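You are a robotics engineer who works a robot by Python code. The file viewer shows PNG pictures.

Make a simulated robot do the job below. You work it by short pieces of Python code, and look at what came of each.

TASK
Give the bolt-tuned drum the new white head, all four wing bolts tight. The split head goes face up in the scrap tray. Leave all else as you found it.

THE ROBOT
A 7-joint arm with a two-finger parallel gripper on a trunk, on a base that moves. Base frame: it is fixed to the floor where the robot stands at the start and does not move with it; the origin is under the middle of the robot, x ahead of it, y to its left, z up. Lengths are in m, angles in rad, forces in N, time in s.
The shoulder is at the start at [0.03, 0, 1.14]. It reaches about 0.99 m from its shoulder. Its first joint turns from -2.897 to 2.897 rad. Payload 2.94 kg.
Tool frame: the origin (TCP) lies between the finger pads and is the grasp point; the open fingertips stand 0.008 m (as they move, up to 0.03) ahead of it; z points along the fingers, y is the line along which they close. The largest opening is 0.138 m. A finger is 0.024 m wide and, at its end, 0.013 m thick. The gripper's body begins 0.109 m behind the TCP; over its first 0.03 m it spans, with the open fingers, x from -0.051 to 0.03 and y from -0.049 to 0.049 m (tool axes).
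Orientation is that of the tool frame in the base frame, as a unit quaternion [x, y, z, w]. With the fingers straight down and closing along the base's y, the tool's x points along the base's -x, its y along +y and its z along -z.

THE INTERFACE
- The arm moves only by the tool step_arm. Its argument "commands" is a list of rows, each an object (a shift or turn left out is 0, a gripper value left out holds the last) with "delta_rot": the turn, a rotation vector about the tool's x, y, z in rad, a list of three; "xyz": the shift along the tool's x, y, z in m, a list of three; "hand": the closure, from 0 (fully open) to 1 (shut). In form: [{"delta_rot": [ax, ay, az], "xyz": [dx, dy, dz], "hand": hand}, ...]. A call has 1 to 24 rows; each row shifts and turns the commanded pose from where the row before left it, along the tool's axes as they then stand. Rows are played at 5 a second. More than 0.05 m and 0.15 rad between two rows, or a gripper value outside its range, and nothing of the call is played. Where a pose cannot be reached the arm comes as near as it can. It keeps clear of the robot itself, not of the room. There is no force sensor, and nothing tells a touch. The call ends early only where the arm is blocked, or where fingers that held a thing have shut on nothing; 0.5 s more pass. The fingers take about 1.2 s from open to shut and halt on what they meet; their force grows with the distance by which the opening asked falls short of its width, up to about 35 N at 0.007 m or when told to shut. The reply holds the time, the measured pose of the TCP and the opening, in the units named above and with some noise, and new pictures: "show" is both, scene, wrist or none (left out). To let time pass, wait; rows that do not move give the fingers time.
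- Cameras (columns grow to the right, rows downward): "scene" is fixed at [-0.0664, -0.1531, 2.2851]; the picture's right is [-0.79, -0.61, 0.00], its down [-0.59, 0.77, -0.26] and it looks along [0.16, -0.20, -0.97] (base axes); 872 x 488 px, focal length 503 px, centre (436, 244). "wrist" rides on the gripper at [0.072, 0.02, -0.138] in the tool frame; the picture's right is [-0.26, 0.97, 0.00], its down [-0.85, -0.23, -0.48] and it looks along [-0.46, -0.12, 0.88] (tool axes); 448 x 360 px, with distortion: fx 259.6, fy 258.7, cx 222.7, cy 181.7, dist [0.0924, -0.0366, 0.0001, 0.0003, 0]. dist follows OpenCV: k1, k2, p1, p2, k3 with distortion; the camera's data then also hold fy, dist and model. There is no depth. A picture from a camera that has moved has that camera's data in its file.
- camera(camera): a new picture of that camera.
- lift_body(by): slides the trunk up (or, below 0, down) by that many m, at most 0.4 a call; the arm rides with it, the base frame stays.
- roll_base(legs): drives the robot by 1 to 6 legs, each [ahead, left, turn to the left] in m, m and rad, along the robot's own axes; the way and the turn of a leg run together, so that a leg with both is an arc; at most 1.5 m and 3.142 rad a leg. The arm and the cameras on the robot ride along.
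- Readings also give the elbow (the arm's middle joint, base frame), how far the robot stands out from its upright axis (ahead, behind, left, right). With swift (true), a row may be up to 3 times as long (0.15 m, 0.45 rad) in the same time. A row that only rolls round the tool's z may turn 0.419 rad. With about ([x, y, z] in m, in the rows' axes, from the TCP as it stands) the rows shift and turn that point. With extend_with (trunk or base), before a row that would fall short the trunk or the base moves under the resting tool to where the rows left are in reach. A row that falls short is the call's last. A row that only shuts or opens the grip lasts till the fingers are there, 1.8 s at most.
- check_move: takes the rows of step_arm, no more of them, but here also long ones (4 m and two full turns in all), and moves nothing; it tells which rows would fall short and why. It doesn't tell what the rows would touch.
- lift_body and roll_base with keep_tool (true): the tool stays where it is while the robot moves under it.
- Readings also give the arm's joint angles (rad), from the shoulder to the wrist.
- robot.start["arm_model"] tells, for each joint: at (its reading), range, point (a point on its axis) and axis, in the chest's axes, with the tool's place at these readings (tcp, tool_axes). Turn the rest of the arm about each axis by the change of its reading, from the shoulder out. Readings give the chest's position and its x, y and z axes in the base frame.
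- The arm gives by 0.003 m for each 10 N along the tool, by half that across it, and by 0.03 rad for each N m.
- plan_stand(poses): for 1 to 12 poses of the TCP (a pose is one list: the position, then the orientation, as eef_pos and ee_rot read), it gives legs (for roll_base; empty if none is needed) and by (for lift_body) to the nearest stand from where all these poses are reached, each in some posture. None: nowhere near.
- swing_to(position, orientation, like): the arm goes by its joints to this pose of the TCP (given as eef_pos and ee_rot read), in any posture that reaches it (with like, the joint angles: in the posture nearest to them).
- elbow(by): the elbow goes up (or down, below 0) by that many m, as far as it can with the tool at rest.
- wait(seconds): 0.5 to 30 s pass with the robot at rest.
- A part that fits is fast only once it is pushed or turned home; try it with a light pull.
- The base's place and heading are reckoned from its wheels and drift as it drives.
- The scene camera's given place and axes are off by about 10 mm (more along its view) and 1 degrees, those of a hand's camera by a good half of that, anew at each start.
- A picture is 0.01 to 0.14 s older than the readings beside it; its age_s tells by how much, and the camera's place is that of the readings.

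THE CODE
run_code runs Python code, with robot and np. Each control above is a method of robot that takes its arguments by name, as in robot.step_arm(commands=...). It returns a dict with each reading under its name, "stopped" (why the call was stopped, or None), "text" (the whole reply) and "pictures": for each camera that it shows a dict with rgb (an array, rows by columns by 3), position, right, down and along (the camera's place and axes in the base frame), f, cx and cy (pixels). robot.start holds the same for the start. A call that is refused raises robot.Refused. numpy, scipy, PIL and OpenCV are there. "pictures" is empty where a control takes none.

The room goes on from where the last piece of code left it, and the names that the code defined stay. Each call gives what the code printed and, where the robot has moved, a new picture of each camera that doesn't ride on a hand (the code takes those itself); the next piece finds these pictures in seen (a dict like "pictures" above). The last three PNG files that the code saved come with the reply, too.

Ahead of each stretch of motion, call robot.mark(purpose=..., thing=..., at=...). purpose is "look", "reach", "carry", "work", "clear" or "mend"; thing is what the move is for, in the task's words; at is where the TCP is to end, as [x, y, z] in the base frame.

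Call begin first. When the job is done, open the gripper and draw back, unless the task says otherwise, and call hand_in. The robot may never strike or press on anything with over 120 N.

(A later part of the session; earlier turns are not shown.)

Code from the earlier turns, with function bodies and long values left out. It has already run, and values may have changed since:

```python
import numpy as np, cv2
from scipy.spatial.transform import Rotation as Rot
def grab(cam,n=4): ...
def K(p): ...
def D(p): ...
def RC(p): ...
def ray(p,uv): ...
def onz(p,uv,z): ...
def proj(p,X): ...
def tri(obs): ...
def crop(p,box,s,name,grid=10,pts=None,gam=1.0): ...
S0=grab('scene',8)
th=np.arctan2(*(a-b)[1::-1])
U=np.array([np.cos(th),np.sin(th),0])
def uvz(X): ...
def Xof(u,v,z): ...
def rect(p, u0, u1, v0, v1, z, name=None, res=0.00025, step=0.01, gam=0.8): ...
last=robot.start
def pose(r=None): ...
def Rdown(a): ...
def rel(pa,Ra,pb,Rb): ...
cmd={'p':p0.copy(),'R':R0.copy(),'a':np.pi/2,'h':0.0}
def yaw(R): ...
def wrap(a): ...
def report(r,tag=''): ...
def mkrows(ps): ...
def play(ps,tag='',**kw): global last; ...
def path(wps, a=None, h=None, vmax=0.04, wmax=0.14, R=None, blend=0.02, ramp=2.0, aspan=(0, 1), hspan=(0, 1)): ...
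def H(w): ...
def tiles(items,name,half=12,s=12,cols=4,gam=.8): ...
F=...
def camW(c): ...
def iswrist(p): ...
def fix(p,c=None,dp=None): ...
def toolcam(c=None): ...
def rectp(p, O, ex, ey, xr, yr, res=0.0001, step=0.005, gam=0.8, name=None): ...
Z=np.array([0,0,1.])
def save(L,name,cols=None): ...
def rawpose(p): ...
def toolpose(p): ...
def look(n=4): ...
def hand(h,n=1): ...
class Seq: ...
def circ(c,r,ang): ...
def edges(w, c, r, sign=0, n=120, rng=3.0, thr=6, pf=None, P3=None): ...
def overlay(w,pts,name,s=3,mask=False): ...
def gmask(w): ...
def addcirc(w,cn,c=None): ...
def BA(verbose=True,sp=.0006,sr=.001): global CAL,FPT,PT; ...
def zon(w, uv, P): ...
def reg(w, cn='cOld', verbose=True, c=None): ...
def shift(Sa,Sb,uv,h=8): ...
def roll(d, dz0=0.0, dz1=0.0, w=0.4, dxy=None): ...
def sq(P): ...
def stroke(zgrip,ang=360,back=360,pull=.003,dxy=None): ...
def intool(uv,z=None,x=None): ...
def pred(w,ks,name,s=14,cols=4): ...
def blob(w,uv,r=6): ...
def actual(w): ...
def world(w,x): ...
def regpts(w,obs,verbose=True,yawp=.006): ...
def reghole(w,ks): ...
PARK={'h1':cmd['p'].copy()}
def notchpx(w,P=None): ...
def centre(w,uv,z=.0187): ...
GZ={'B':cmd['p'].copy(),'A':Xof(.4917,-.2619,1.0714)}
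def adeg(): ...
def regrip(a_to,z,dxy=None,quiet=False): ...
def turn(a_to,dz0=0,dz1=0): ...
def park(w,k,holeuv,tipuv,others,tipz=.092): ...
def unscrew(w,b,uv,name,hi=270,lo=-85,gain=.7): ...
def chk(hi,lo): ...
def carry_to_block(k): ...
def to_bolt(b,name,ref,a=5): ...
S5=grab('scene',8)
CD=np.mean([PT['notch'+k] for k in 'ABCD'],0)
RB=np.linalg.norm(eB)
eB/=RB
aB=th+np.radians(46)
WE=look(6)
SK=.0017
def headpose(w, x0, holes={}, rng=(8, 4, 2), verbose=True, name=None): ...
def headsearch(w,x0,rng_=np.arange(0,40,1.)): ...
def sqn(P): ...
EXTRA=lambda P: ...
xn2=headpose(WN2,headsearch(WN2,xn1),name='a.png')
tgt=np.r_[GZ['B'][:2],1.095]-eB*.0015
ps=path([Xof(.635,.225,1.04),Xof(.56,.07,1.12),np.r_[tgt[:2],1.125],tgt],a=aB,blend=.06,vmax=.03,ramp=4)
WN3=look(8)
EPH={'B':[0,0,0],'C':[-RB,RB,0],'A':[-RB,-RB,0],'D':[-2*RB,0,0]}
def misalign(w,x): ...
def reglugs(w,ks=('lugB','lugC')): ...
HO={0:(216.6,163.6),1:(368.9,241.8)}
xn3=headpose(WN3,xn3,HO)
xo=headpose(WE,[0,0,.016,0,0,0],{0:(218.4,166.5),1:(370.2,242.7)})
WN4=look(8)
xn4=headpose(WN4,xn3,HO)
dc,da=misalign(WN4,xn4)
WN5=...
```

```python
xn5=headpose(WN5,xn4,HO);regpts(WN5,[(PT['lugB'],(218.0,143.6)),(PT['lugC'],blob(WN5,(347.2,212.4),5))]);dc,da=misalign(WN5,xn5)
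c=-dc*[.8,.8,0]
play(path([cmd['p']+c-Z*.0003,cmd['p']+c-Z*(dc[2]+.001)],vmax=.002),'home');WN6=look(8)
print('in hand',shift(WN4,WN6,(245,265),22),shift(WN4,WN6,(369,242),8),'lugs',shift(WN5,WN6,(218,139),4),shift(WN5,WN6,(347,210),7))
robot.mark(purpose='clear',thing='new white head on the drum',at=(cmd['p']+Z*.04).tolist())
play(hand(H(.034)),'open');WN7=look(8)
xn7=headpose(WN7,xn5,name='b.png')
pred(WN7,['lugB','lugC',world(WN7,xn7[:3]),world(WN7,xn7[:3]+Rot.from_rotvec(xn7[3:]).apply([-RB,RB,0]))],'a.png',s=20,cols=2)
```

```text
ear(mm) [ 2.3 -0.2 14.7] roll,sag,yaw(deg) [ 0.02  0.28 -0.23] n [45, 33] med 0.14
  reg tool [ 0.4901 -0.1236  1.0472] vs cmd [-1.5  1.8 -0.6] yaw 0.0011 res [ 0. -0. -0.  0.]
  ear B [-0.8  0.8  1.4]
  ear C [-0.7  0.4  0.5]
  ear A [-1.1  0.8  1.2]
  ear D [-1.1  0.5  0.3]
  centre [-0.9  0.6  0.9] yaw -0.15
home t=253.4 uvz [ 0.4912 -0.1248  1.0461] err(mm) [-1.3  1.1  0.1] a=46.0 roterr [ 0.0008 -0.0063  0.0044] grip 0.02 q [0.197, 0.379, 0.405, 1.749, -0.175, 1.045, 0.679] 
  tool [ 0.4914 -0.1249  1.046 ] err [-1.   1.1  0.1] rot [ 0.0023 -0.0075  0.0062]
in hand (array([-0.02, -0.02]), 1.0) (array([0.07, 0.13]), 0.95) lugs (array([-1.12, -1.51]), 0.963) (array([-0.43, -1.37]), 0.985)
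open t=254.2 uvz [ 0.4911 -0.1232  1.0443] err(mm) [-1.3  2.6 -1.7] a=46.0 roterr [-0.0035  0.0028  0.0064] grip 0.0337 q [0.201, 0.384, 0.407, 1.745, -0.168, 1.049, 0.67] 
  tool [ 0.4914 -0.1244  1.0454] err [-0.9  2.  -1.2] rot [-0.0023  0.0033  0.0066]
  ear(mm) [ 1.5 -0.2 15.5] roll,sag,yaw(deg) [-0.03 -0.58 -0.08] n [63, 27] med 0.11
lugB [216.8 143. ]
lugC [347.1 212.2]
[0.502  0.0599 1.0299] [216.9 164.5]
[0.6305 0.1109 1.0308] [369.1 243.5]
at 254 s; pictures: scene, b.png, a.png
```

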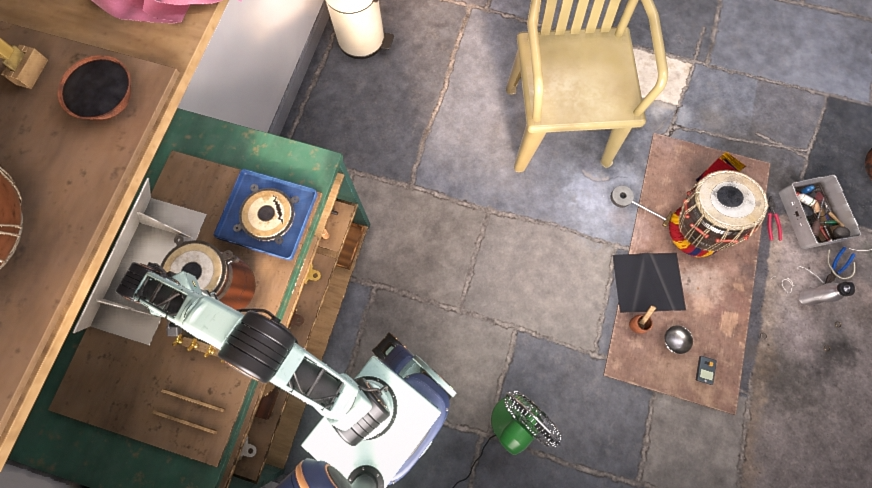

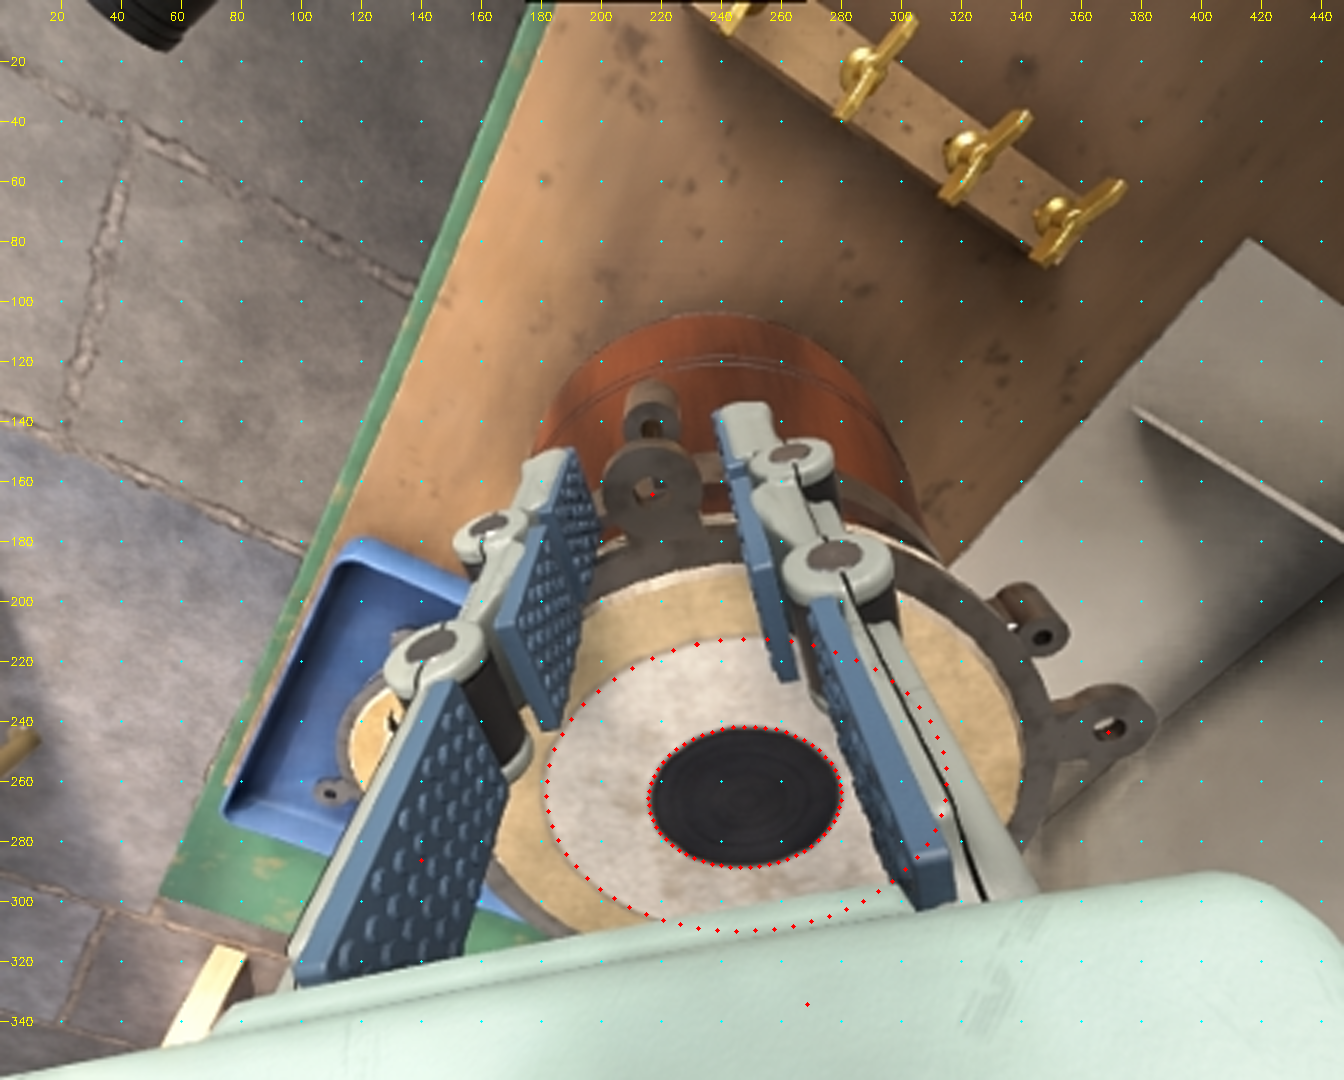

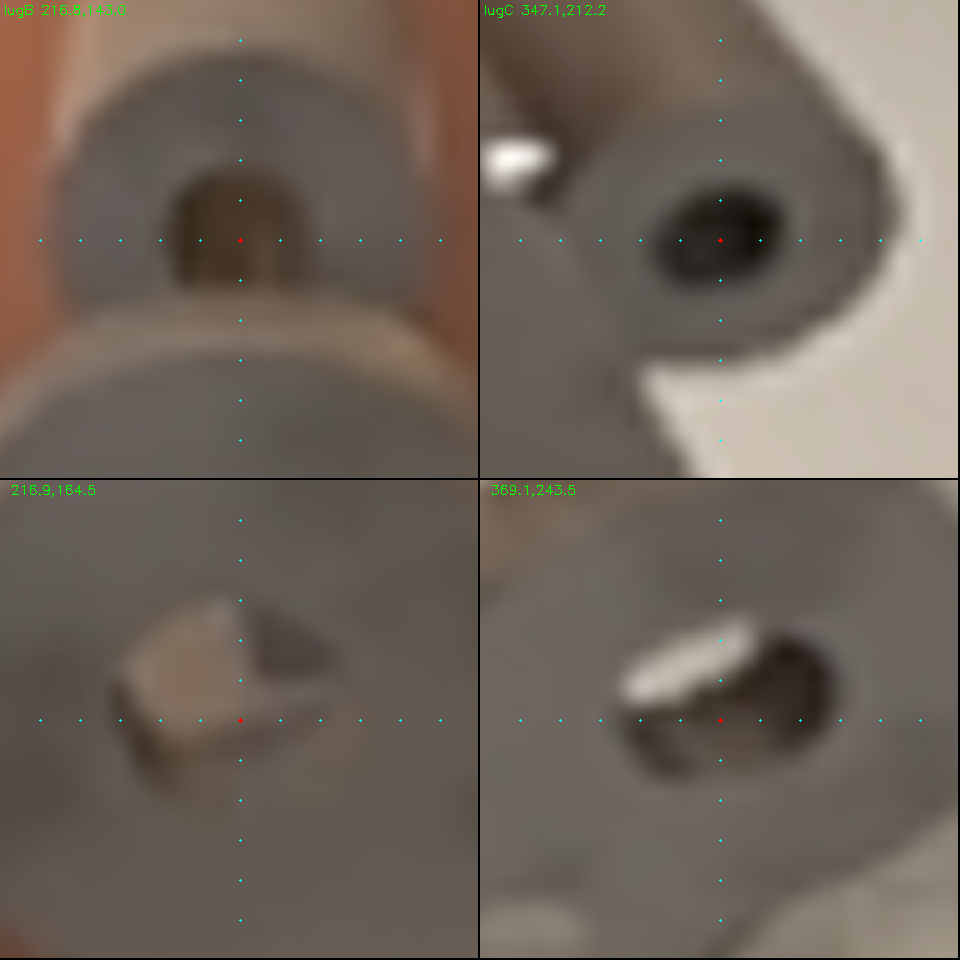

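```python
xn7=headpose(WN7,xn7,{0:(216.7,164.0),1:(369.5,242.6)});regpts(WN7,[(PT['lugB'],(216.7,142.9)),(PT['lugC'],blob(WN7,(347.1,212.2),5))]);dc,da=misalign(WN7,xn7)
PT['cSet']=CD+dc+Z*SK
def fetch(k,a=0):
    tgt=np.r_[PARK[k][:2],.8832]
    robot.mark(purpose='reach',thing='wing bolt in the block',at=tgt.tolist())
    zt=max(cmd['p'][2]+.042,1.10)
    ps=path([np.r_[cmd['p'][:2],zt],np.r_[tgt[:2],zt],tgt],a=th+np.radians(a),h=H(.022),blend=.03,vmax=.032,ramp=3,aspan=(.07,.7),hspan=(.2,.5));print(len(ps));assert len(ps)<=24
    play(ps,'fetch');w=look(6)
    tiles([('',w,(218,164.3))],'a.png',half=32,s=12,cols=1)
    return w
w=fetch('h2')
S8=grab('scene',8);save([cv2.resize(x['rgb'][225:320,142:245],None,fx=6,fy=6,interpolation=cv2.INTER_CUBIC) for x in(S5,S8)],'b.png')
for uv in((178,239.5),(227.5,254),(155,290),(206,305)): print(shift(S5,S8,uv,6))
print(shift(S0,S8,(188,273),9))
```

```text
ear(mm) [ 2.2 -0.2 14.7] roll,sag,yaw(deg) [ 0.26 -0.44 -0.23] n [63, 27] med 0.14
  reg tool [ 0.4916 -0.1245  1.0453] vs cmd [-0.8  1.3 -0.6] yaw 0.0005 res [ 0.  0. -0.  0.]
  ear B [ 0.8 -0.2 -0.5]
  ear C [ 0.9 -0.6 -0.3]
  ear A [ 0.4 -0.1  0.1]
  ear D [ 0.4 -0.5  0.4]
  centre [ 0.6 -0.3 -0.1] yaw -0.17
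15
fetch t=257.7 uvz [ 0.5131 -0.01    0.8811] err(mm) [ 0.1  2.2 -2.1] a=0.0 roterr [0.0011 0.0016 0.    ] grip 0.0231 q [-0.154, 0.656, 0.272, 1.838, -0.26, 0.682, 1.78] 
  tool [ 0.5125 -0.0109  0.8829] err [-0.   1.8 -0.6] rot [-0.0009  0.0027  0.0015]
(array([-0.23, -0.02]), 0.857)
(array([ 0.03, -0.06]), 0.968)
(array([-0.05, -0.29]), 0.977)
(array([-0.31, -0.22]), 0.823)
(array([-0.04, -0.47]), 0.994)
at 258 s; pictures: scene, a.png, b.png
```

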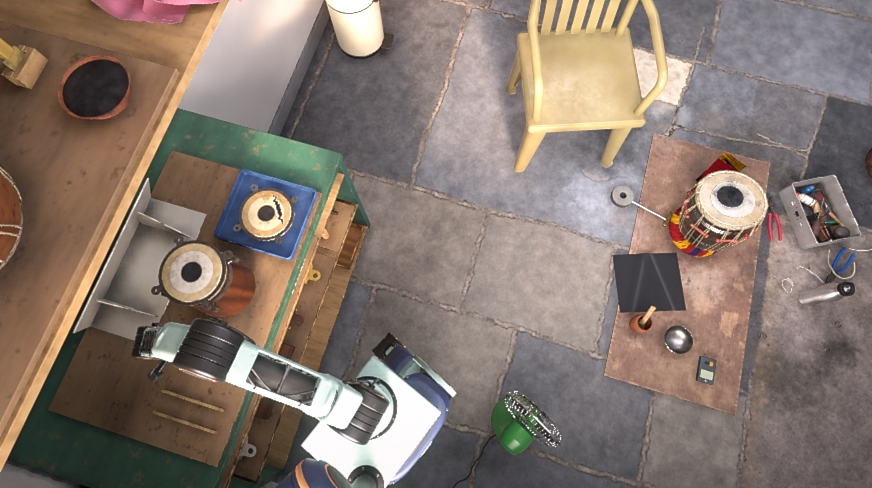

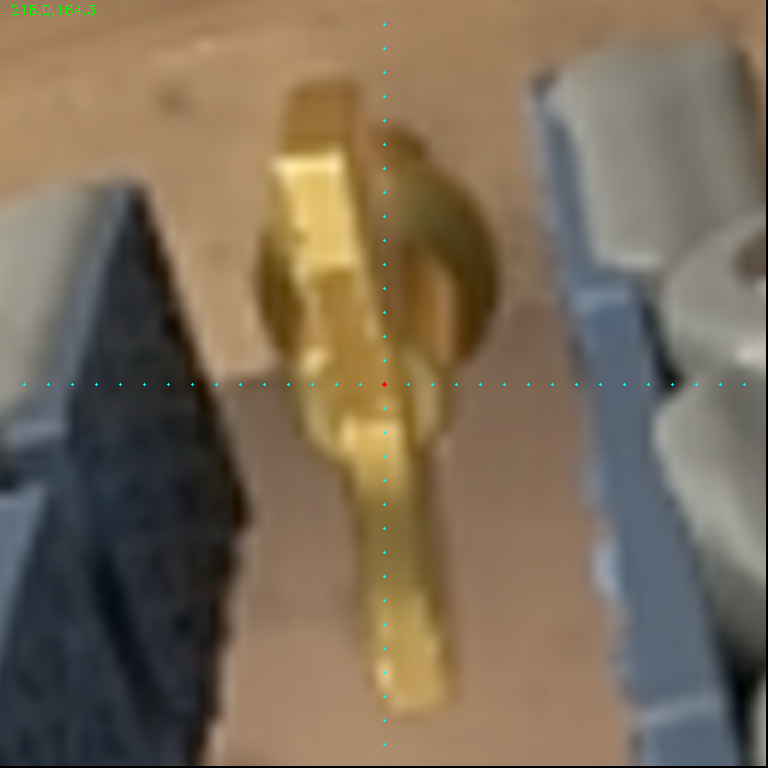

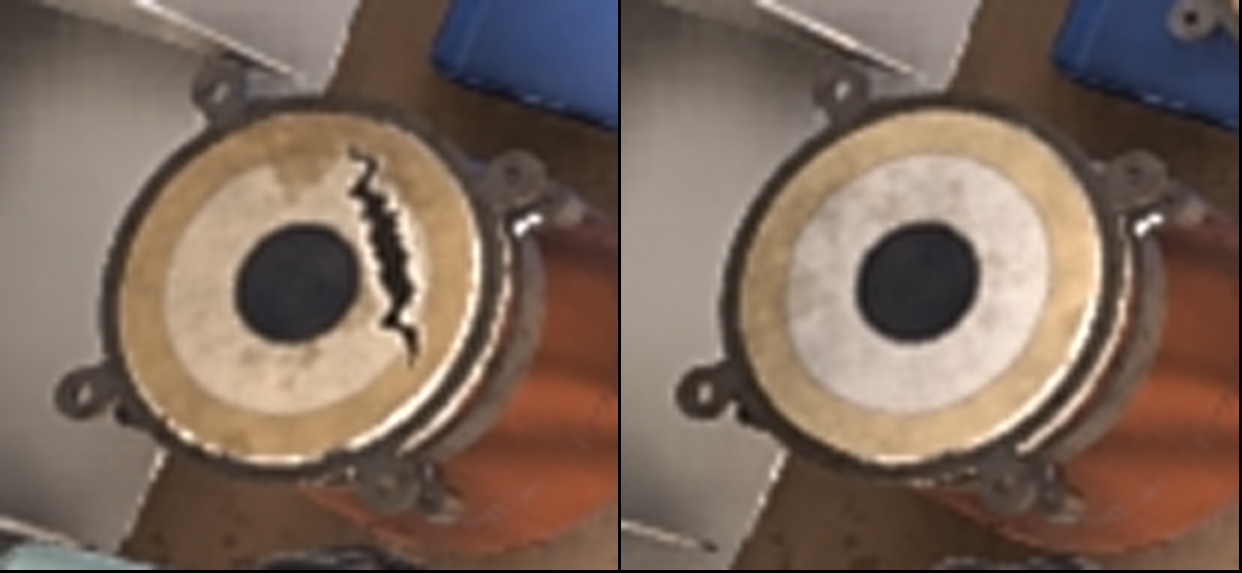

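```python
def take(w,uv,b,a,name,swift=False):
    d=centre(w,uv,z=.0185)*.75
    with Seq() as s:
        s.add([(cmd['p']+d,cmd['R'].copy(),cmd['a'],H(.016))]);s.add(hand(1.))
    play(s.ps,'grip');assert .007<last['grip_width']<.012
    tgt=np.r_[GZ[b][:2],1.142]
    robot.mark(purpose='carry',thing='wing bolt into the '+name+' ear and lug',at=(GZ[b]+Z*.004).tolist())
    ps=path([np.r_[cmd['p'][:2],1.158],np.r_[tgt[:2],1.16],tgt],a=th+np.radians(a),blend=.035,vmax=.03,wmax=.145,ramp=4,aspan=(.1,.97));print(len(ps));assert len(ps)<=24
    play(ps,'carry');w=look(8);reg(w,'cSet')
    P=[np.r_[PT['notch'+b][:2],CD[2]],np.r_[PT['notch'+b][:2],PT['lugB'][2]]];print(proj(fix(w),P))
    crop(w,(198,98,238,172),16,'a.png',grid=5,gam=.7);crop(w,(0,0,448,360),2,'b.png',grid=20)
    return w
print('hole edge',intool((218.5,142.9),z=.056))
w=take(w,(217.1,167.3),'B',46,'near left')
```

```text
hole edge [0.0016 0.0005 0.056 ]
  notch in tool [-2.  -1.1 18.5]
grip t=258.7 uvz [ 0.5126 -0.0111  0.8812] err(mm) [ 0.4  2.6 -2. ] a=0.0 roterr [0.0011 0.0016 0.    ] grip 0.0093 q [-0.15, 0.654, 0.271, 1.841, -0.26, 0.681, 1.775] 
17
carry t=262.5 uvz [ 0.4889 -0.1226  1.1403] err(mm) [-0.9  1.7 -1.7] a=46.0 roterr [0.0043 0.0012 0.0064] grip 0.0093 q [0.216, 0.291, 0.428, 1.581, -0.126, 1.299, 0.639] 
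  tool [ 0.489  -0.1232  1.1415] err [-0.6  1.3 -1.1] rot [0.0023 0.0013 0.0075]
  reg tool [ 0.489  -0.1229  1.1422] vs cmd [-0.8  1.3  0.2] n [0, 35] med 0.16
[[219.4366 124.8571]
 [219.7981 114.3565]]
at 263 s; pictures: scene, a.png, b.png
```

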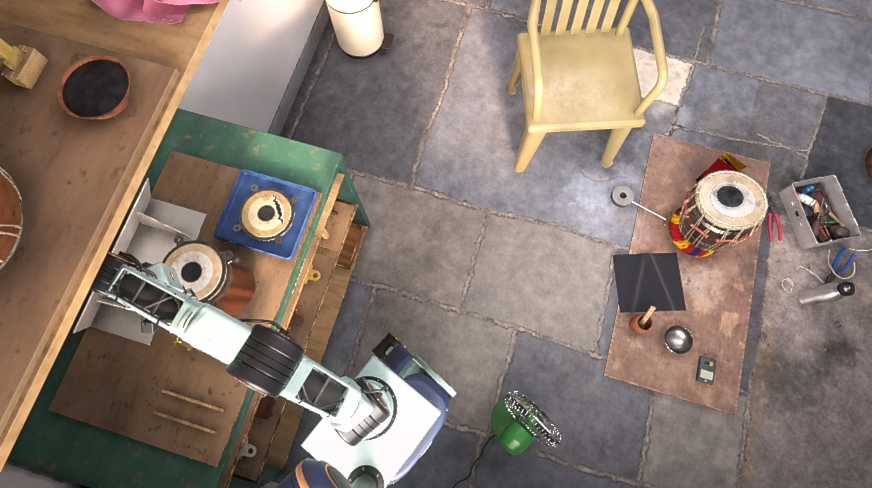

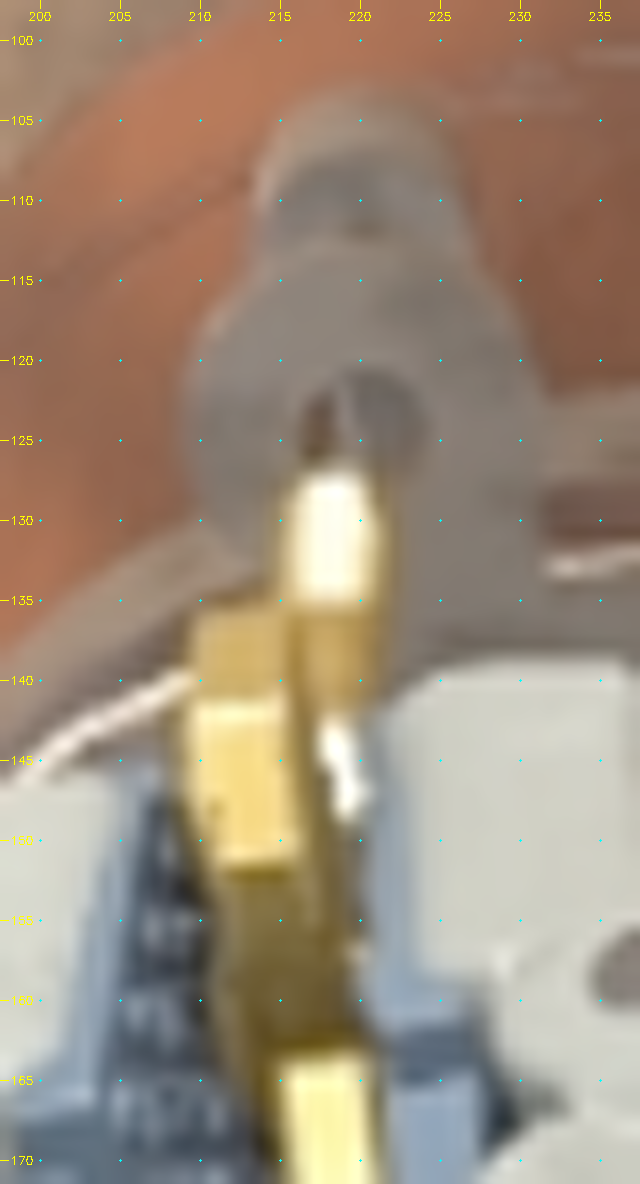

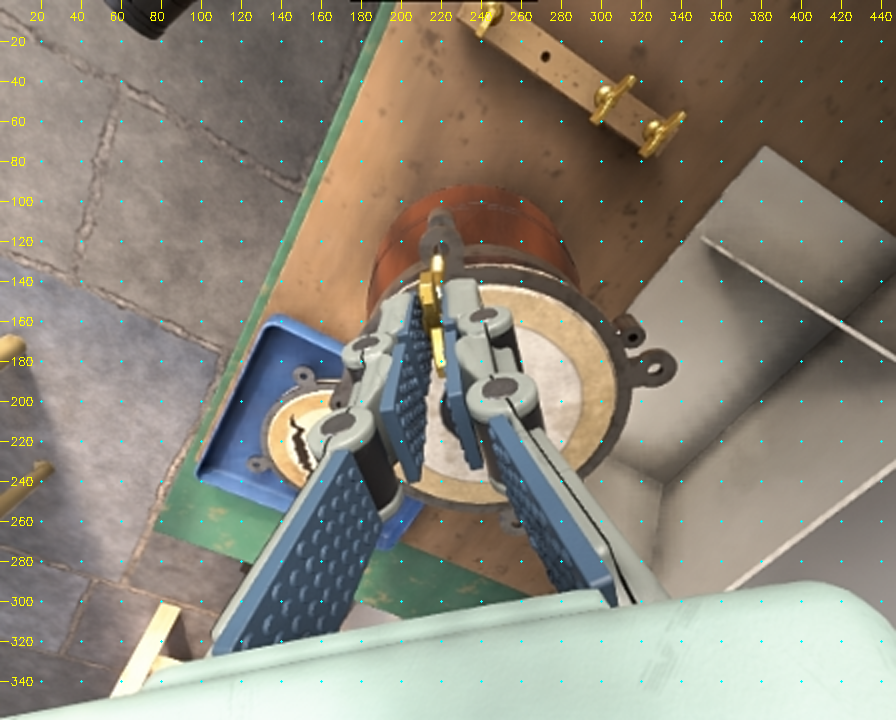

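```python
def through(w,b,tipuv,earuv,luguv=None,extra=[],tipz=.0922):
    Pl=np.r_[PT['notch'+b][:2],PT['lugB'][2]]
    if luguv is not None: regpts(w,[(Pl,luguv)]+extra)
    e=onz(fix(w),earuv,CD[2]);tp=world(w,intool(tipuv,z=tipz))
    print('  ear-tip',np.round(uvz(e-tp)*1e3,1),'lug-tip',np.round(uvz(Pl-tp)*1e3,1))
    d=((e+Pl)/2-tp)*[1,1,0];assert np.linalg.norm(d)<.004
    dl=(Pl-e)/2*[1,1,0]
    p=cmd['p']+d*.9
    play(path([p-Z*.008,np.r_[p[:2],1.116]],vmax=.008),'ear');w2=look(6);reg(w2,'cSet')
    crop(w2,(198,98,238,172),16,'a.png',grid=5,gam=.7)
    print(proj(fix(w2),[np.r_[PT['notch'+b][:2],CD[2]],Pl]))
    return w2,dl
w2,dl=through(w,'B',(218.1,130.0),(220.2,124.5),(220.1,113.8),[(PT['lugC'],blob(w,proj(fix(w),PT['lugC'])[0],4))])
crop(w2,(0,0,448,360),2,'b.png',grid=20)
```

```text
reg tool [ 0.4892 -0.1239  1.1409] vs cmd [-0.6  0.3 -1.1] yaw -0.0025 res [ 0.01  0.03 -0.01 -0.03]
  ear-tip [  1.6   0.9 -17.6] lug-tip [  1.2   0.8 -57.4]
ear t=264.1 uvz [ 0.4903 -0.1216  1.1142] err(mm) [-0.7  1.9 -1.8] a=46.0 roterr [0.0024 0.0016 0.0064] grip 0.0093 q [0.208, 0.309, 0.422, 1.634, -0.134, 1.229, 0.651] 
  tool [ 0.4902 -0.122   1.1156] err [-0.7  2.3 -0.7] rot [0.0044 0.0021 0.0085]
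  reg tool [ 0.4904 -0.1213  1.1163] vs cmd [-0.6  2.2  0.3] n [0, 33] med 0.17
[[217.1396 134.0088]
 [217.903  121.5453]]
at 264 s; pictures: scene, a.png, b.png
```

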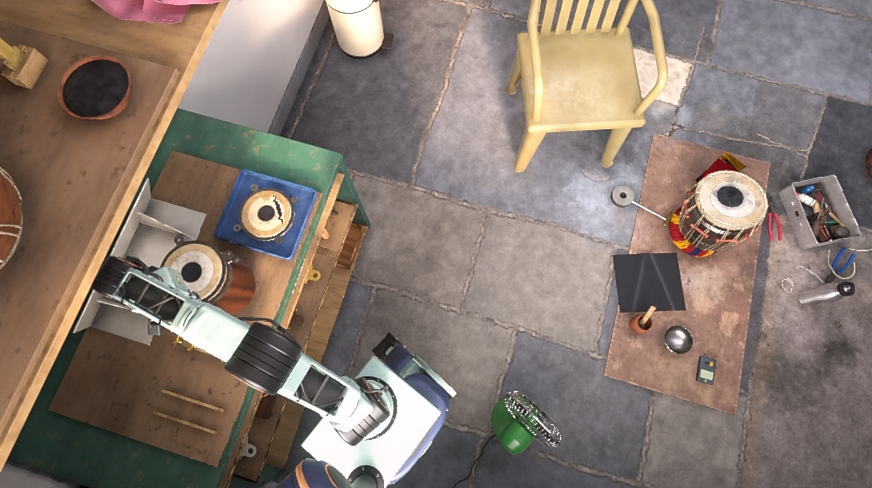

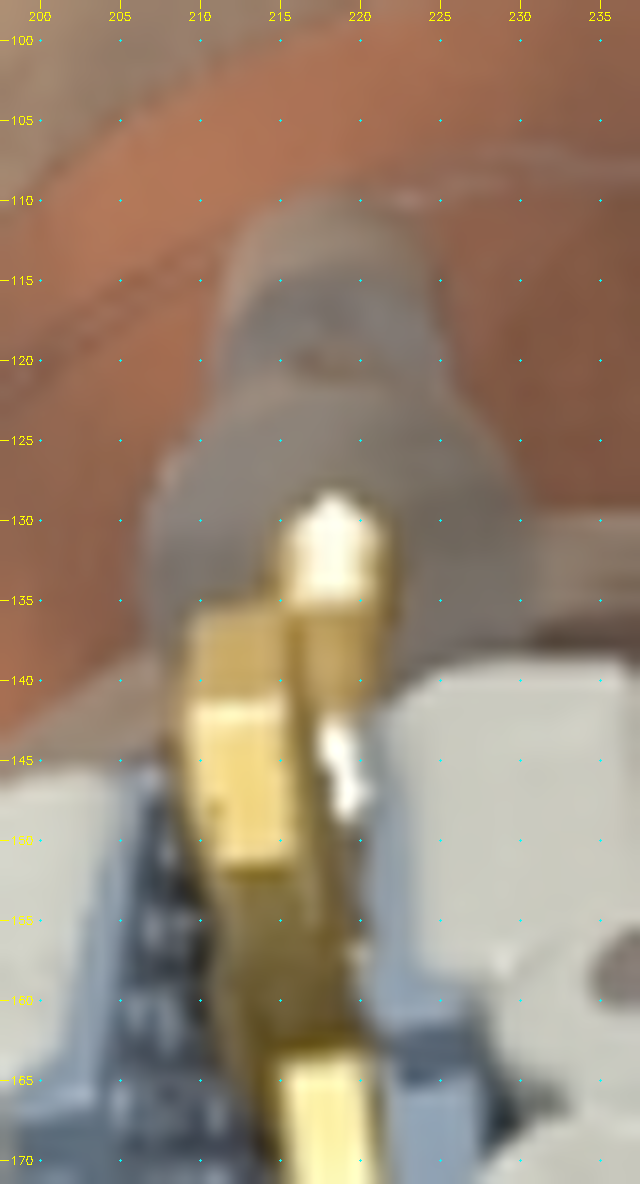

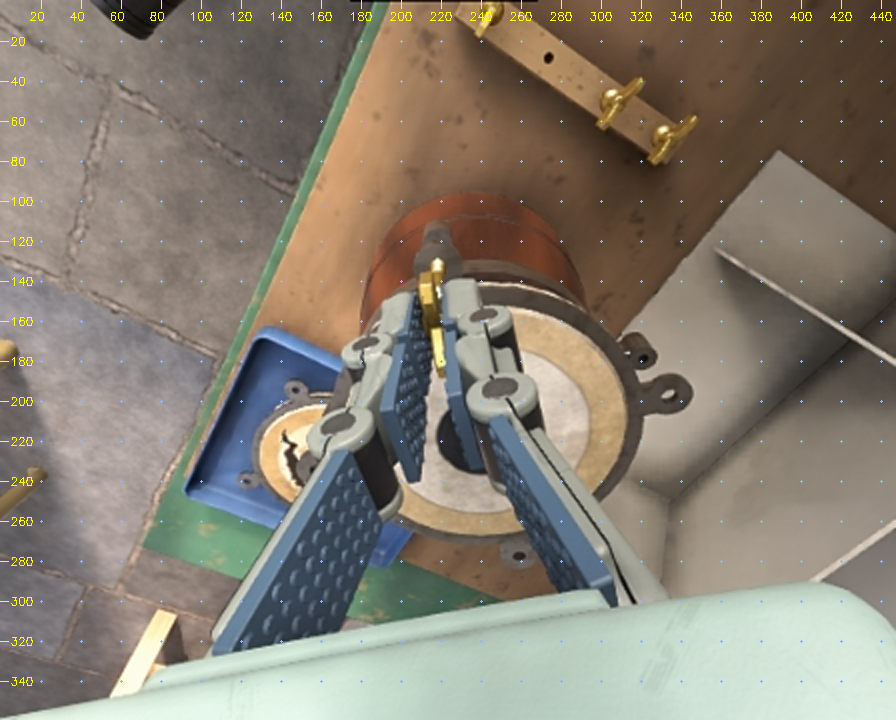

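```python
def intolug(w,b,tipuv,luguv,extra=[],tipz=.0922):
    Pl=np.r_[PT['notch'+b][:2],PT['lugB'][2]]
    if luguv is not None: regpts(w,[(Pl,luguv)]+extra)
    d=(Pl-world(w,intool(tipuv,z=tipz)));print('  lug-tip',np.round(uvz(d)*1e3,1));assert np.linalg.norm(d[:2])<.0025
    p=cmd['p']+d*[.8,.8,0]
    play(path([p-Z*.015,np.r_[p[:2],1.0755]],vmax=.009,ramp=3),'lug');w2=look(6);reg(w2,'cSet')
    print('wing in hand',shift(w,w2,(214,150),7))
    crop(w2,(198,98,238,172),16,'a.png',grid=5,gam=.7);crop(w2,(0,0,448,360),2,'b.png',grid=20)
    return w2
w3=intolug(w2,'B',(218.1,130.0),(218.3,121.3),[(PT['lugC'],blob(w2,proj(fix(w2),PT['lugC'])[0],4))])
```

```text
reg tool [ 0.4903 -0.1219  1.1156] vs cmd [-0.8  1.6 -0.4] yaw -0.0032 res [-0.01  0.01  0.01 -0.02]
  lug-tip [  0.2  -1.1 -32.1]
lug t=266.1 uvz [ 0.4912 -0.124   1.0747] err(mm) [-0.   0.3 -0.8] a=46.0 roterr [0.0024 0.0016 0.0064] grip 0.0093 q [0.201, 0.347, 0.41, 1.703, -0.152, 1.126, 0.663] 
  tool [ 0.4906 -0.1235  1.0751] err [-0.3  0.9 -0.8] rot [0.0021 0.0018 0.0067]
  reg tool [ 0.4906 -0.1233  1.0756] vs cmd [-0.6  1.1  0.1] n [9, 34] med 0.13
wing in hand (array([-0.03, -0.04]), 0.991)
at 266 s; pictures: scene, a.png, b.png
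```

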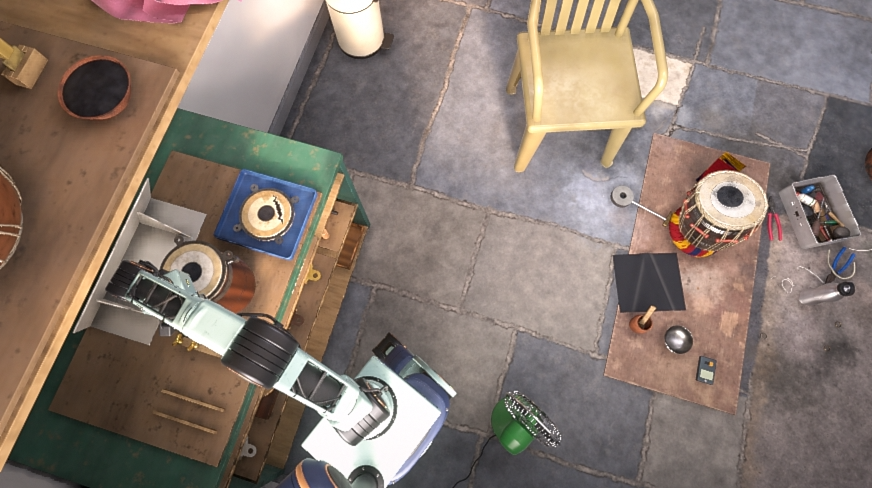

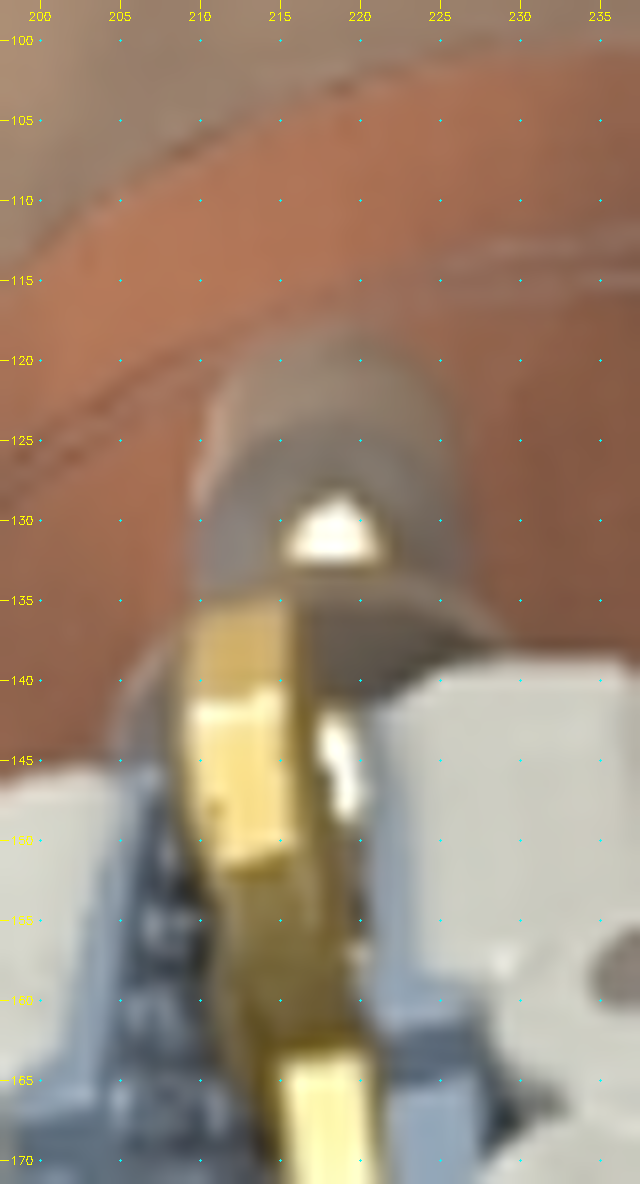

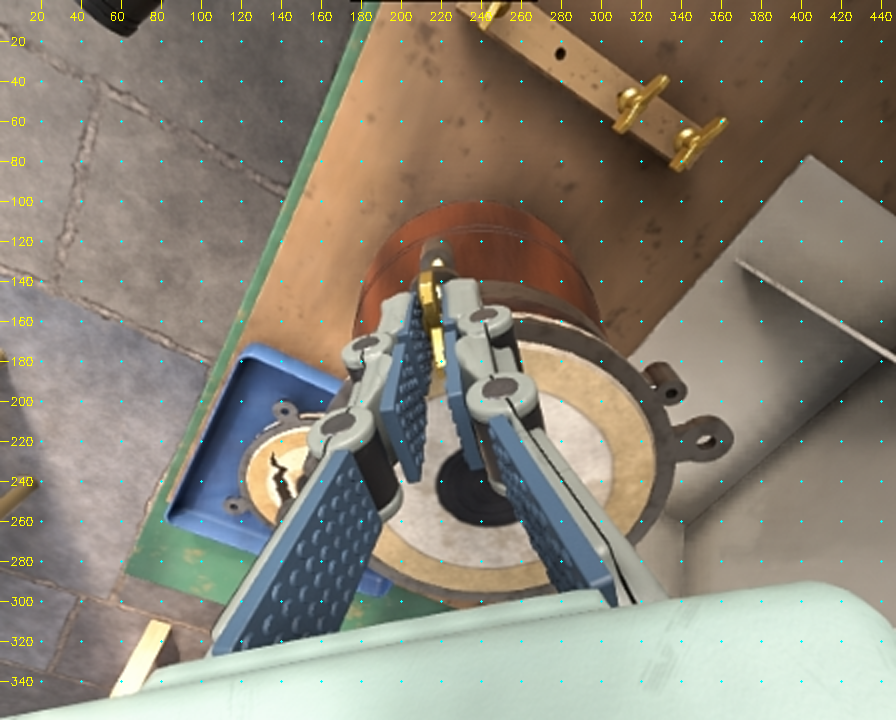

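```python
robot.mark(purpose='work',thing='screw in near left wing bolt',at=GZ['B'].tolist())
GN={'B':np.r_[(cmd['p'][:2]+GZ['B'][:2])/2,GZ['B'][2]]}
ps=roll(np.radians(-88-adeg()),dz0=-.0025,dxy=(GN['B']-cmd['p'])*[1,1,0]);print(robot.check_move(commands=mkrows(ps))['text'])
play(ps,'turn');wa=look(4);ta=reg(wa,'cSet')
play(path([cmd['p']+Z*.005]),'pull');wb=look(4);tb=reg(wb,'cSet');print('rise',(tb-ta)[2],shift(wa,wb,(214,150),7))
crop(wb,(0,0,448,360),2,'b.png',grid=20)
```

```text
every row is in reach
turn t=268.1 uvz [ 0.4879 -0.1213  1.0729] err(mm) [-2.6  3.1 -0.1] a=-88.0 roterr [ 0.0012 -0.0059  0.0036] grip 0.0093 q [-0.105, 0.323, 0.026, 1.709, -0.009, 1.115, 2.876] 
  tool [ 0.4889 -0.1226  1.0733] err [-2.2  2.5  0.6] rot [ 0.0024 -0.0047  0.0036]
  reg tool [ 0.4896 -0.1223  1.0741] vs cmd [-0.9  2.   1.1] n [72, 66] med 0.25
pull t=268.7 uvz [ 0.488  -0.1213  1.073 ] err(mm) [-2.5  3.  -5. ] a=-88.0 roterr [ 0.0012 -0.0059  0.0036] grip 0.0093 q [-0.108, 0.319, 0.024, 1.712, -0.01, 1.115, 2.882] 
  tool [ 0.489  -0.1227  1.0758] err [-2.1  2.5 -4.3] rot [ 0.0002 -0.0051  0.0063]
  reg tool [ 0.4891 -0.1227  1.0738] vs cmd [-1.4  1.6 -4.2] n [70, 65] med 0.23
rise -0.00026241346179922687 (array([-0.06, -0.08]), 0.993)
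at 269 s; pictures: scene, b.png
```

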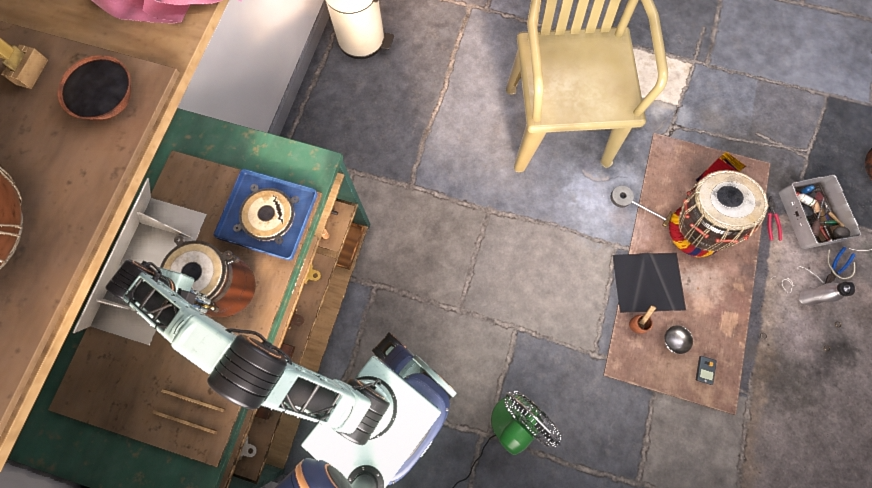

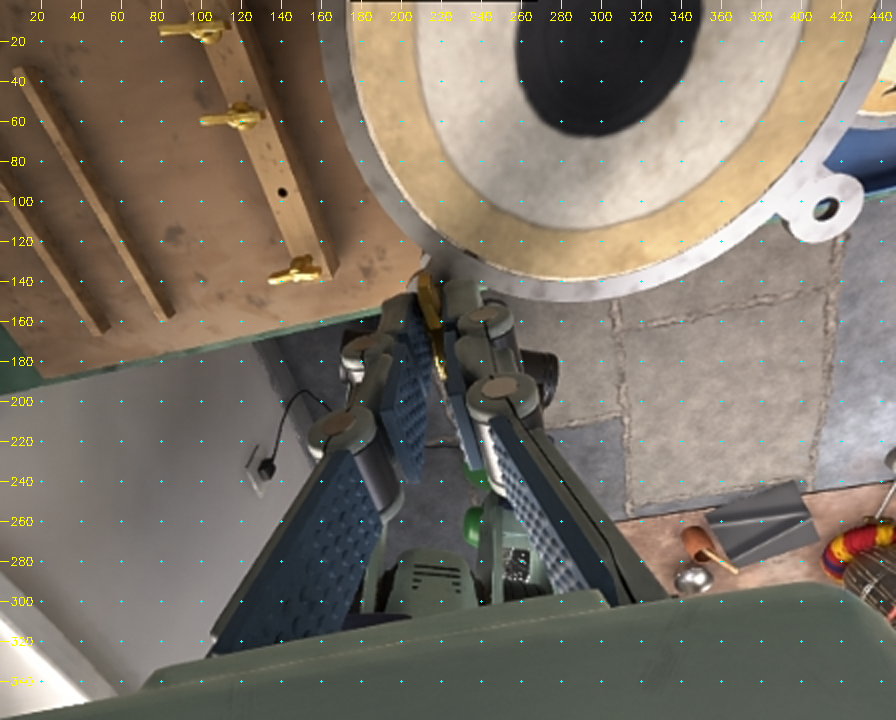

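```python
z0=GN['B'][2]
regrip(270,z0+.0032);turn(-88,-.0005,-.0005)
regrip(270,z0+.0022);turn(-88,-.0005,-.0005)
wc=look(6);tc=reg(wc,'cSet');print('tool dz',(tc-ta)[2],'wing',shift(wa,wc,(214,150),7))
save([cv2.resize(x['rgb'][125:195,198:238],None,fx=14,fy=14,interpolation=cv2.INTER_CUBIC) for x in(wa,wc)],'a.png')
```

```text
back t=274.2 uvz [ 0.4894 -0.1213  1.0747] err(mm) [-1.1  3.  -0.2] a=270.0 roterr [0.0009 0.0063 0.0016] grip 0.0093 q [0.752, 0.627, 1.243, 1.714, -0.623, 1.26, -2.869] 
turn t=278.2 uvz [ 0.4881 -0.1218  1.0736] err(mm) [-2.4  2.6 -0.3] a=-88.0 roterr [0.0016 0.0024 0.0036] grip 0.0093 q [-0.094, 0.319, 0.042, 1.714, -0.016, 1.105, 2.885] 
back t=283.7 uvz [ 0.4882 -0.1217  1.0732] err(mm) [-2.3  2.6 -0.7] a=270.0 roterr [-0.0023  0.0016  0.0016] grip 0.0093 q [0.745, 0.625, 1.236, 1.712, -0.621, 1.26, -2.871] 
turn t=287.7 uvz [ 0.4888 -0.1216  1.0711] err(mm) [-1.7  2.7 -1.8] a=-88.0 roterr [0.     0.     0.0016] grip 0.0093 q [-0.096, 0.323, 0.038, 1.714, -0.01, 1.107, 2.878] 
  tool [ 0.4899 -0.1227  1.0722] err [-0.1  2.5 -1.4] rot [0.0039 0.0012 0.0032]
  reg tool [ 0.4909 -0.1223  1.0728] vs cmd [ 0.4  2.1 -0.1] n [74, 66] med 0.24
tool dz -0.0013229321099912372 wing (array([-1.81,  0.04]), 0.828)
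at 288 s; pictures: scene, a.png
```

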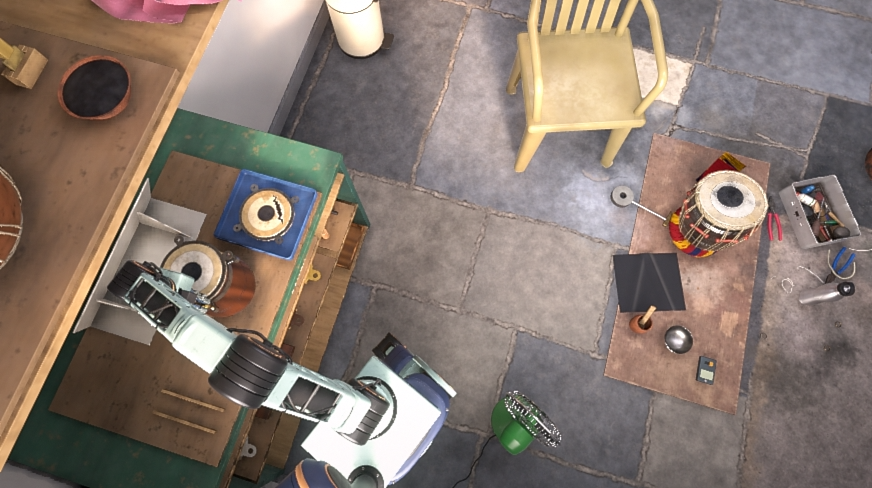

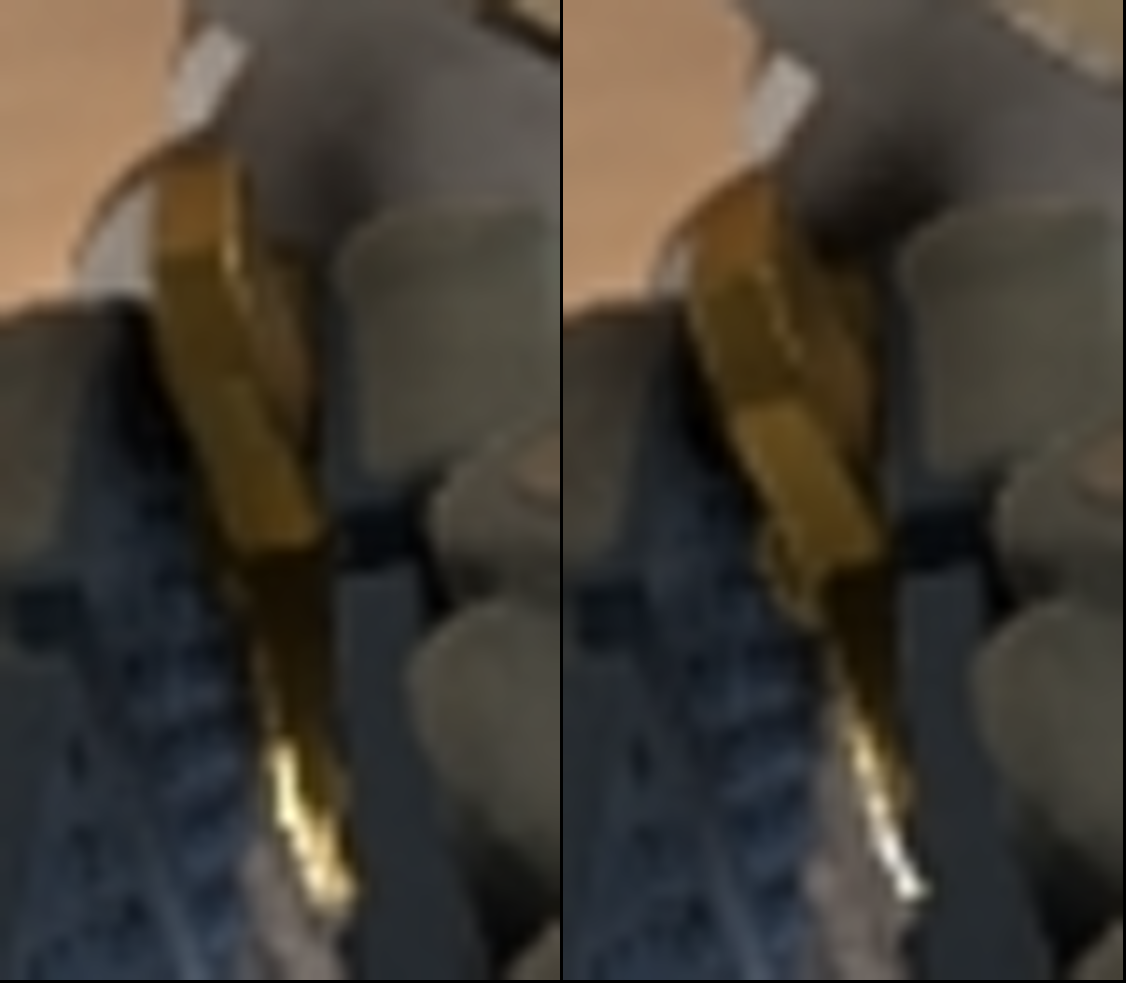

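```python
regrip(270,z0+.0012);turn(-88,-.0005,-.0005)
wd=look(6);td=reg(wd,'cSet');print('tool dz',(td-ta)[2],'wing',shift(wc,wd,(214,150),7))
save([cv2.resize(x['rgb'][125:195,198:238],None,fx=10,fy=10,interpolation=cv2.INTER_CUBIC) for x in(wa,wc,wd)],'c.png')
ANG={'B':-88}
assert last['grip_width']<.0102
robot.mark(purpose='clear',thing='near left wing bolt',at=(cmd['p']+Z*.04).tolist())
play(hand(H(.024)),'open')
def fetch(k,a=0):
    tgt=np.r_[PARK[k][:2],.8832]
    robot.mark(purpose='reach',thing='wing bolt in the block',at=tgt.tolist())
    ps=path([np.r_[cmd['p'][:2],1.125],np.r_[tgt[:2],1.115],tgt],a=th+np.radians(a),blend=.03,vmax=.032,wmax=.145,ramp=3,aspan=(.08,.8));print(len(ps));assert len(ps)<=24
    print([(np.round(uvz(x[0]),3).tolist(),round(np.degrees(x[2]-th))) for x in ps])
    play(ps,'fetch');w=look(6)
    tiles([('',w,(218,164.3))],'a.png',half=32,s=12,cols=1)
    return w
w=fetch('h4')
S9=grab('scene',8);print(shift(S8,S9,(188,273),14));crop(S9,(135,215,265,330),6,'b.png')
```

```text
back t=293.2 uvz [ 0.489  -0.1216  1.0711] err(mm) [-1.5  2.7 -1.8] a=270.0 roterr [-0.0004  0.002   0.0013] grip 0.0093 q [0.74, 0.616, 1.222, 1.716, -0.611, 1.251, -2.88] 
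turn t=297.3 uvz [ 0.4897 -0.1226  1.0704] err(mm) [-0.8  1.7 -1.5] a=-88.0 roterr [0.0016 0.0024 0.0079] grip 0.0093 q [-0.112, 0.323, 0.019, 1.719, -0.005, 1.098, 2.882] 
  tool [ 0.4896 -0.1231  1.0712] err [-0.9  1.6 -1.2] rot [0.0012 0.0038 0.009 ]
  reg tool [ 0.4908 -0.1225  1.0719] vs cmd [ 0.3  1.8 -0. ] n [73, 66] med 0.23
tool dz -0.002249653127088136 wing (array([0.03, 0.88]), 0.922)
open t=297.8 uvz [ 0.4898 -0.1226  1.0704] err(mm) [-0.7  1.7 -1.5] a=-88.0 roterr [0.0016 0.0024 0.0079] grip 0.0241 q [-0.112, 0.323, 0.019, 1.719, -0.005, 1.098, 2.882] 
18
[([0.491, -0.124, 1.079], -88), ([0.491, -0.124, 1.093], -88), ([0.493, -0.122, 1.114], -86), ([0.512, -0.104, 1.123], -77), ([0.534, -0.085, 1.121], -69), ([0.555, -0.066, 1.12], -61), ([0.576, -0.046, 1.118], -53), ([0.597, -0.027, 1.116], -45), ([0.612, -0.013, 1.098], -37), ([0.613, -0.012, 1.069], -29), ([0.613, -0.012, 1.041], -20), ([0.613, -0.012, 1.012], -12), ([0.613, -0.012, 0.983], -4), ([0.613, -0.012, 0.955], 0), ([0.613, -0.012, 0.926], 0), ([0.613, -0.012, 0.905], 0), ([0.613, -0.012, 0.89], 0), ([0.613, -0.012, 0.883], 0)]
fetch t=301.8 uvz [ 0.6126 -0.0102  0.8812] err(mm) [-0.4  1.7 -2. ] a=0.0 roterr [0.0028 0.0005 0.0072] grip 0.0241 q [-0.169, 0.878, 0.309, 1.407, -0.3, 0.908, 1.773] 
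  tool [ 0.6124 -0.0107  0.8826] err [-0.3  1.6 -1.2] rot [0.005  0.0011 0.0098]
(array([0.04, 0.15]), 0.994)
at 302 s; pictures: scene, c.png, a.png, b.png
```

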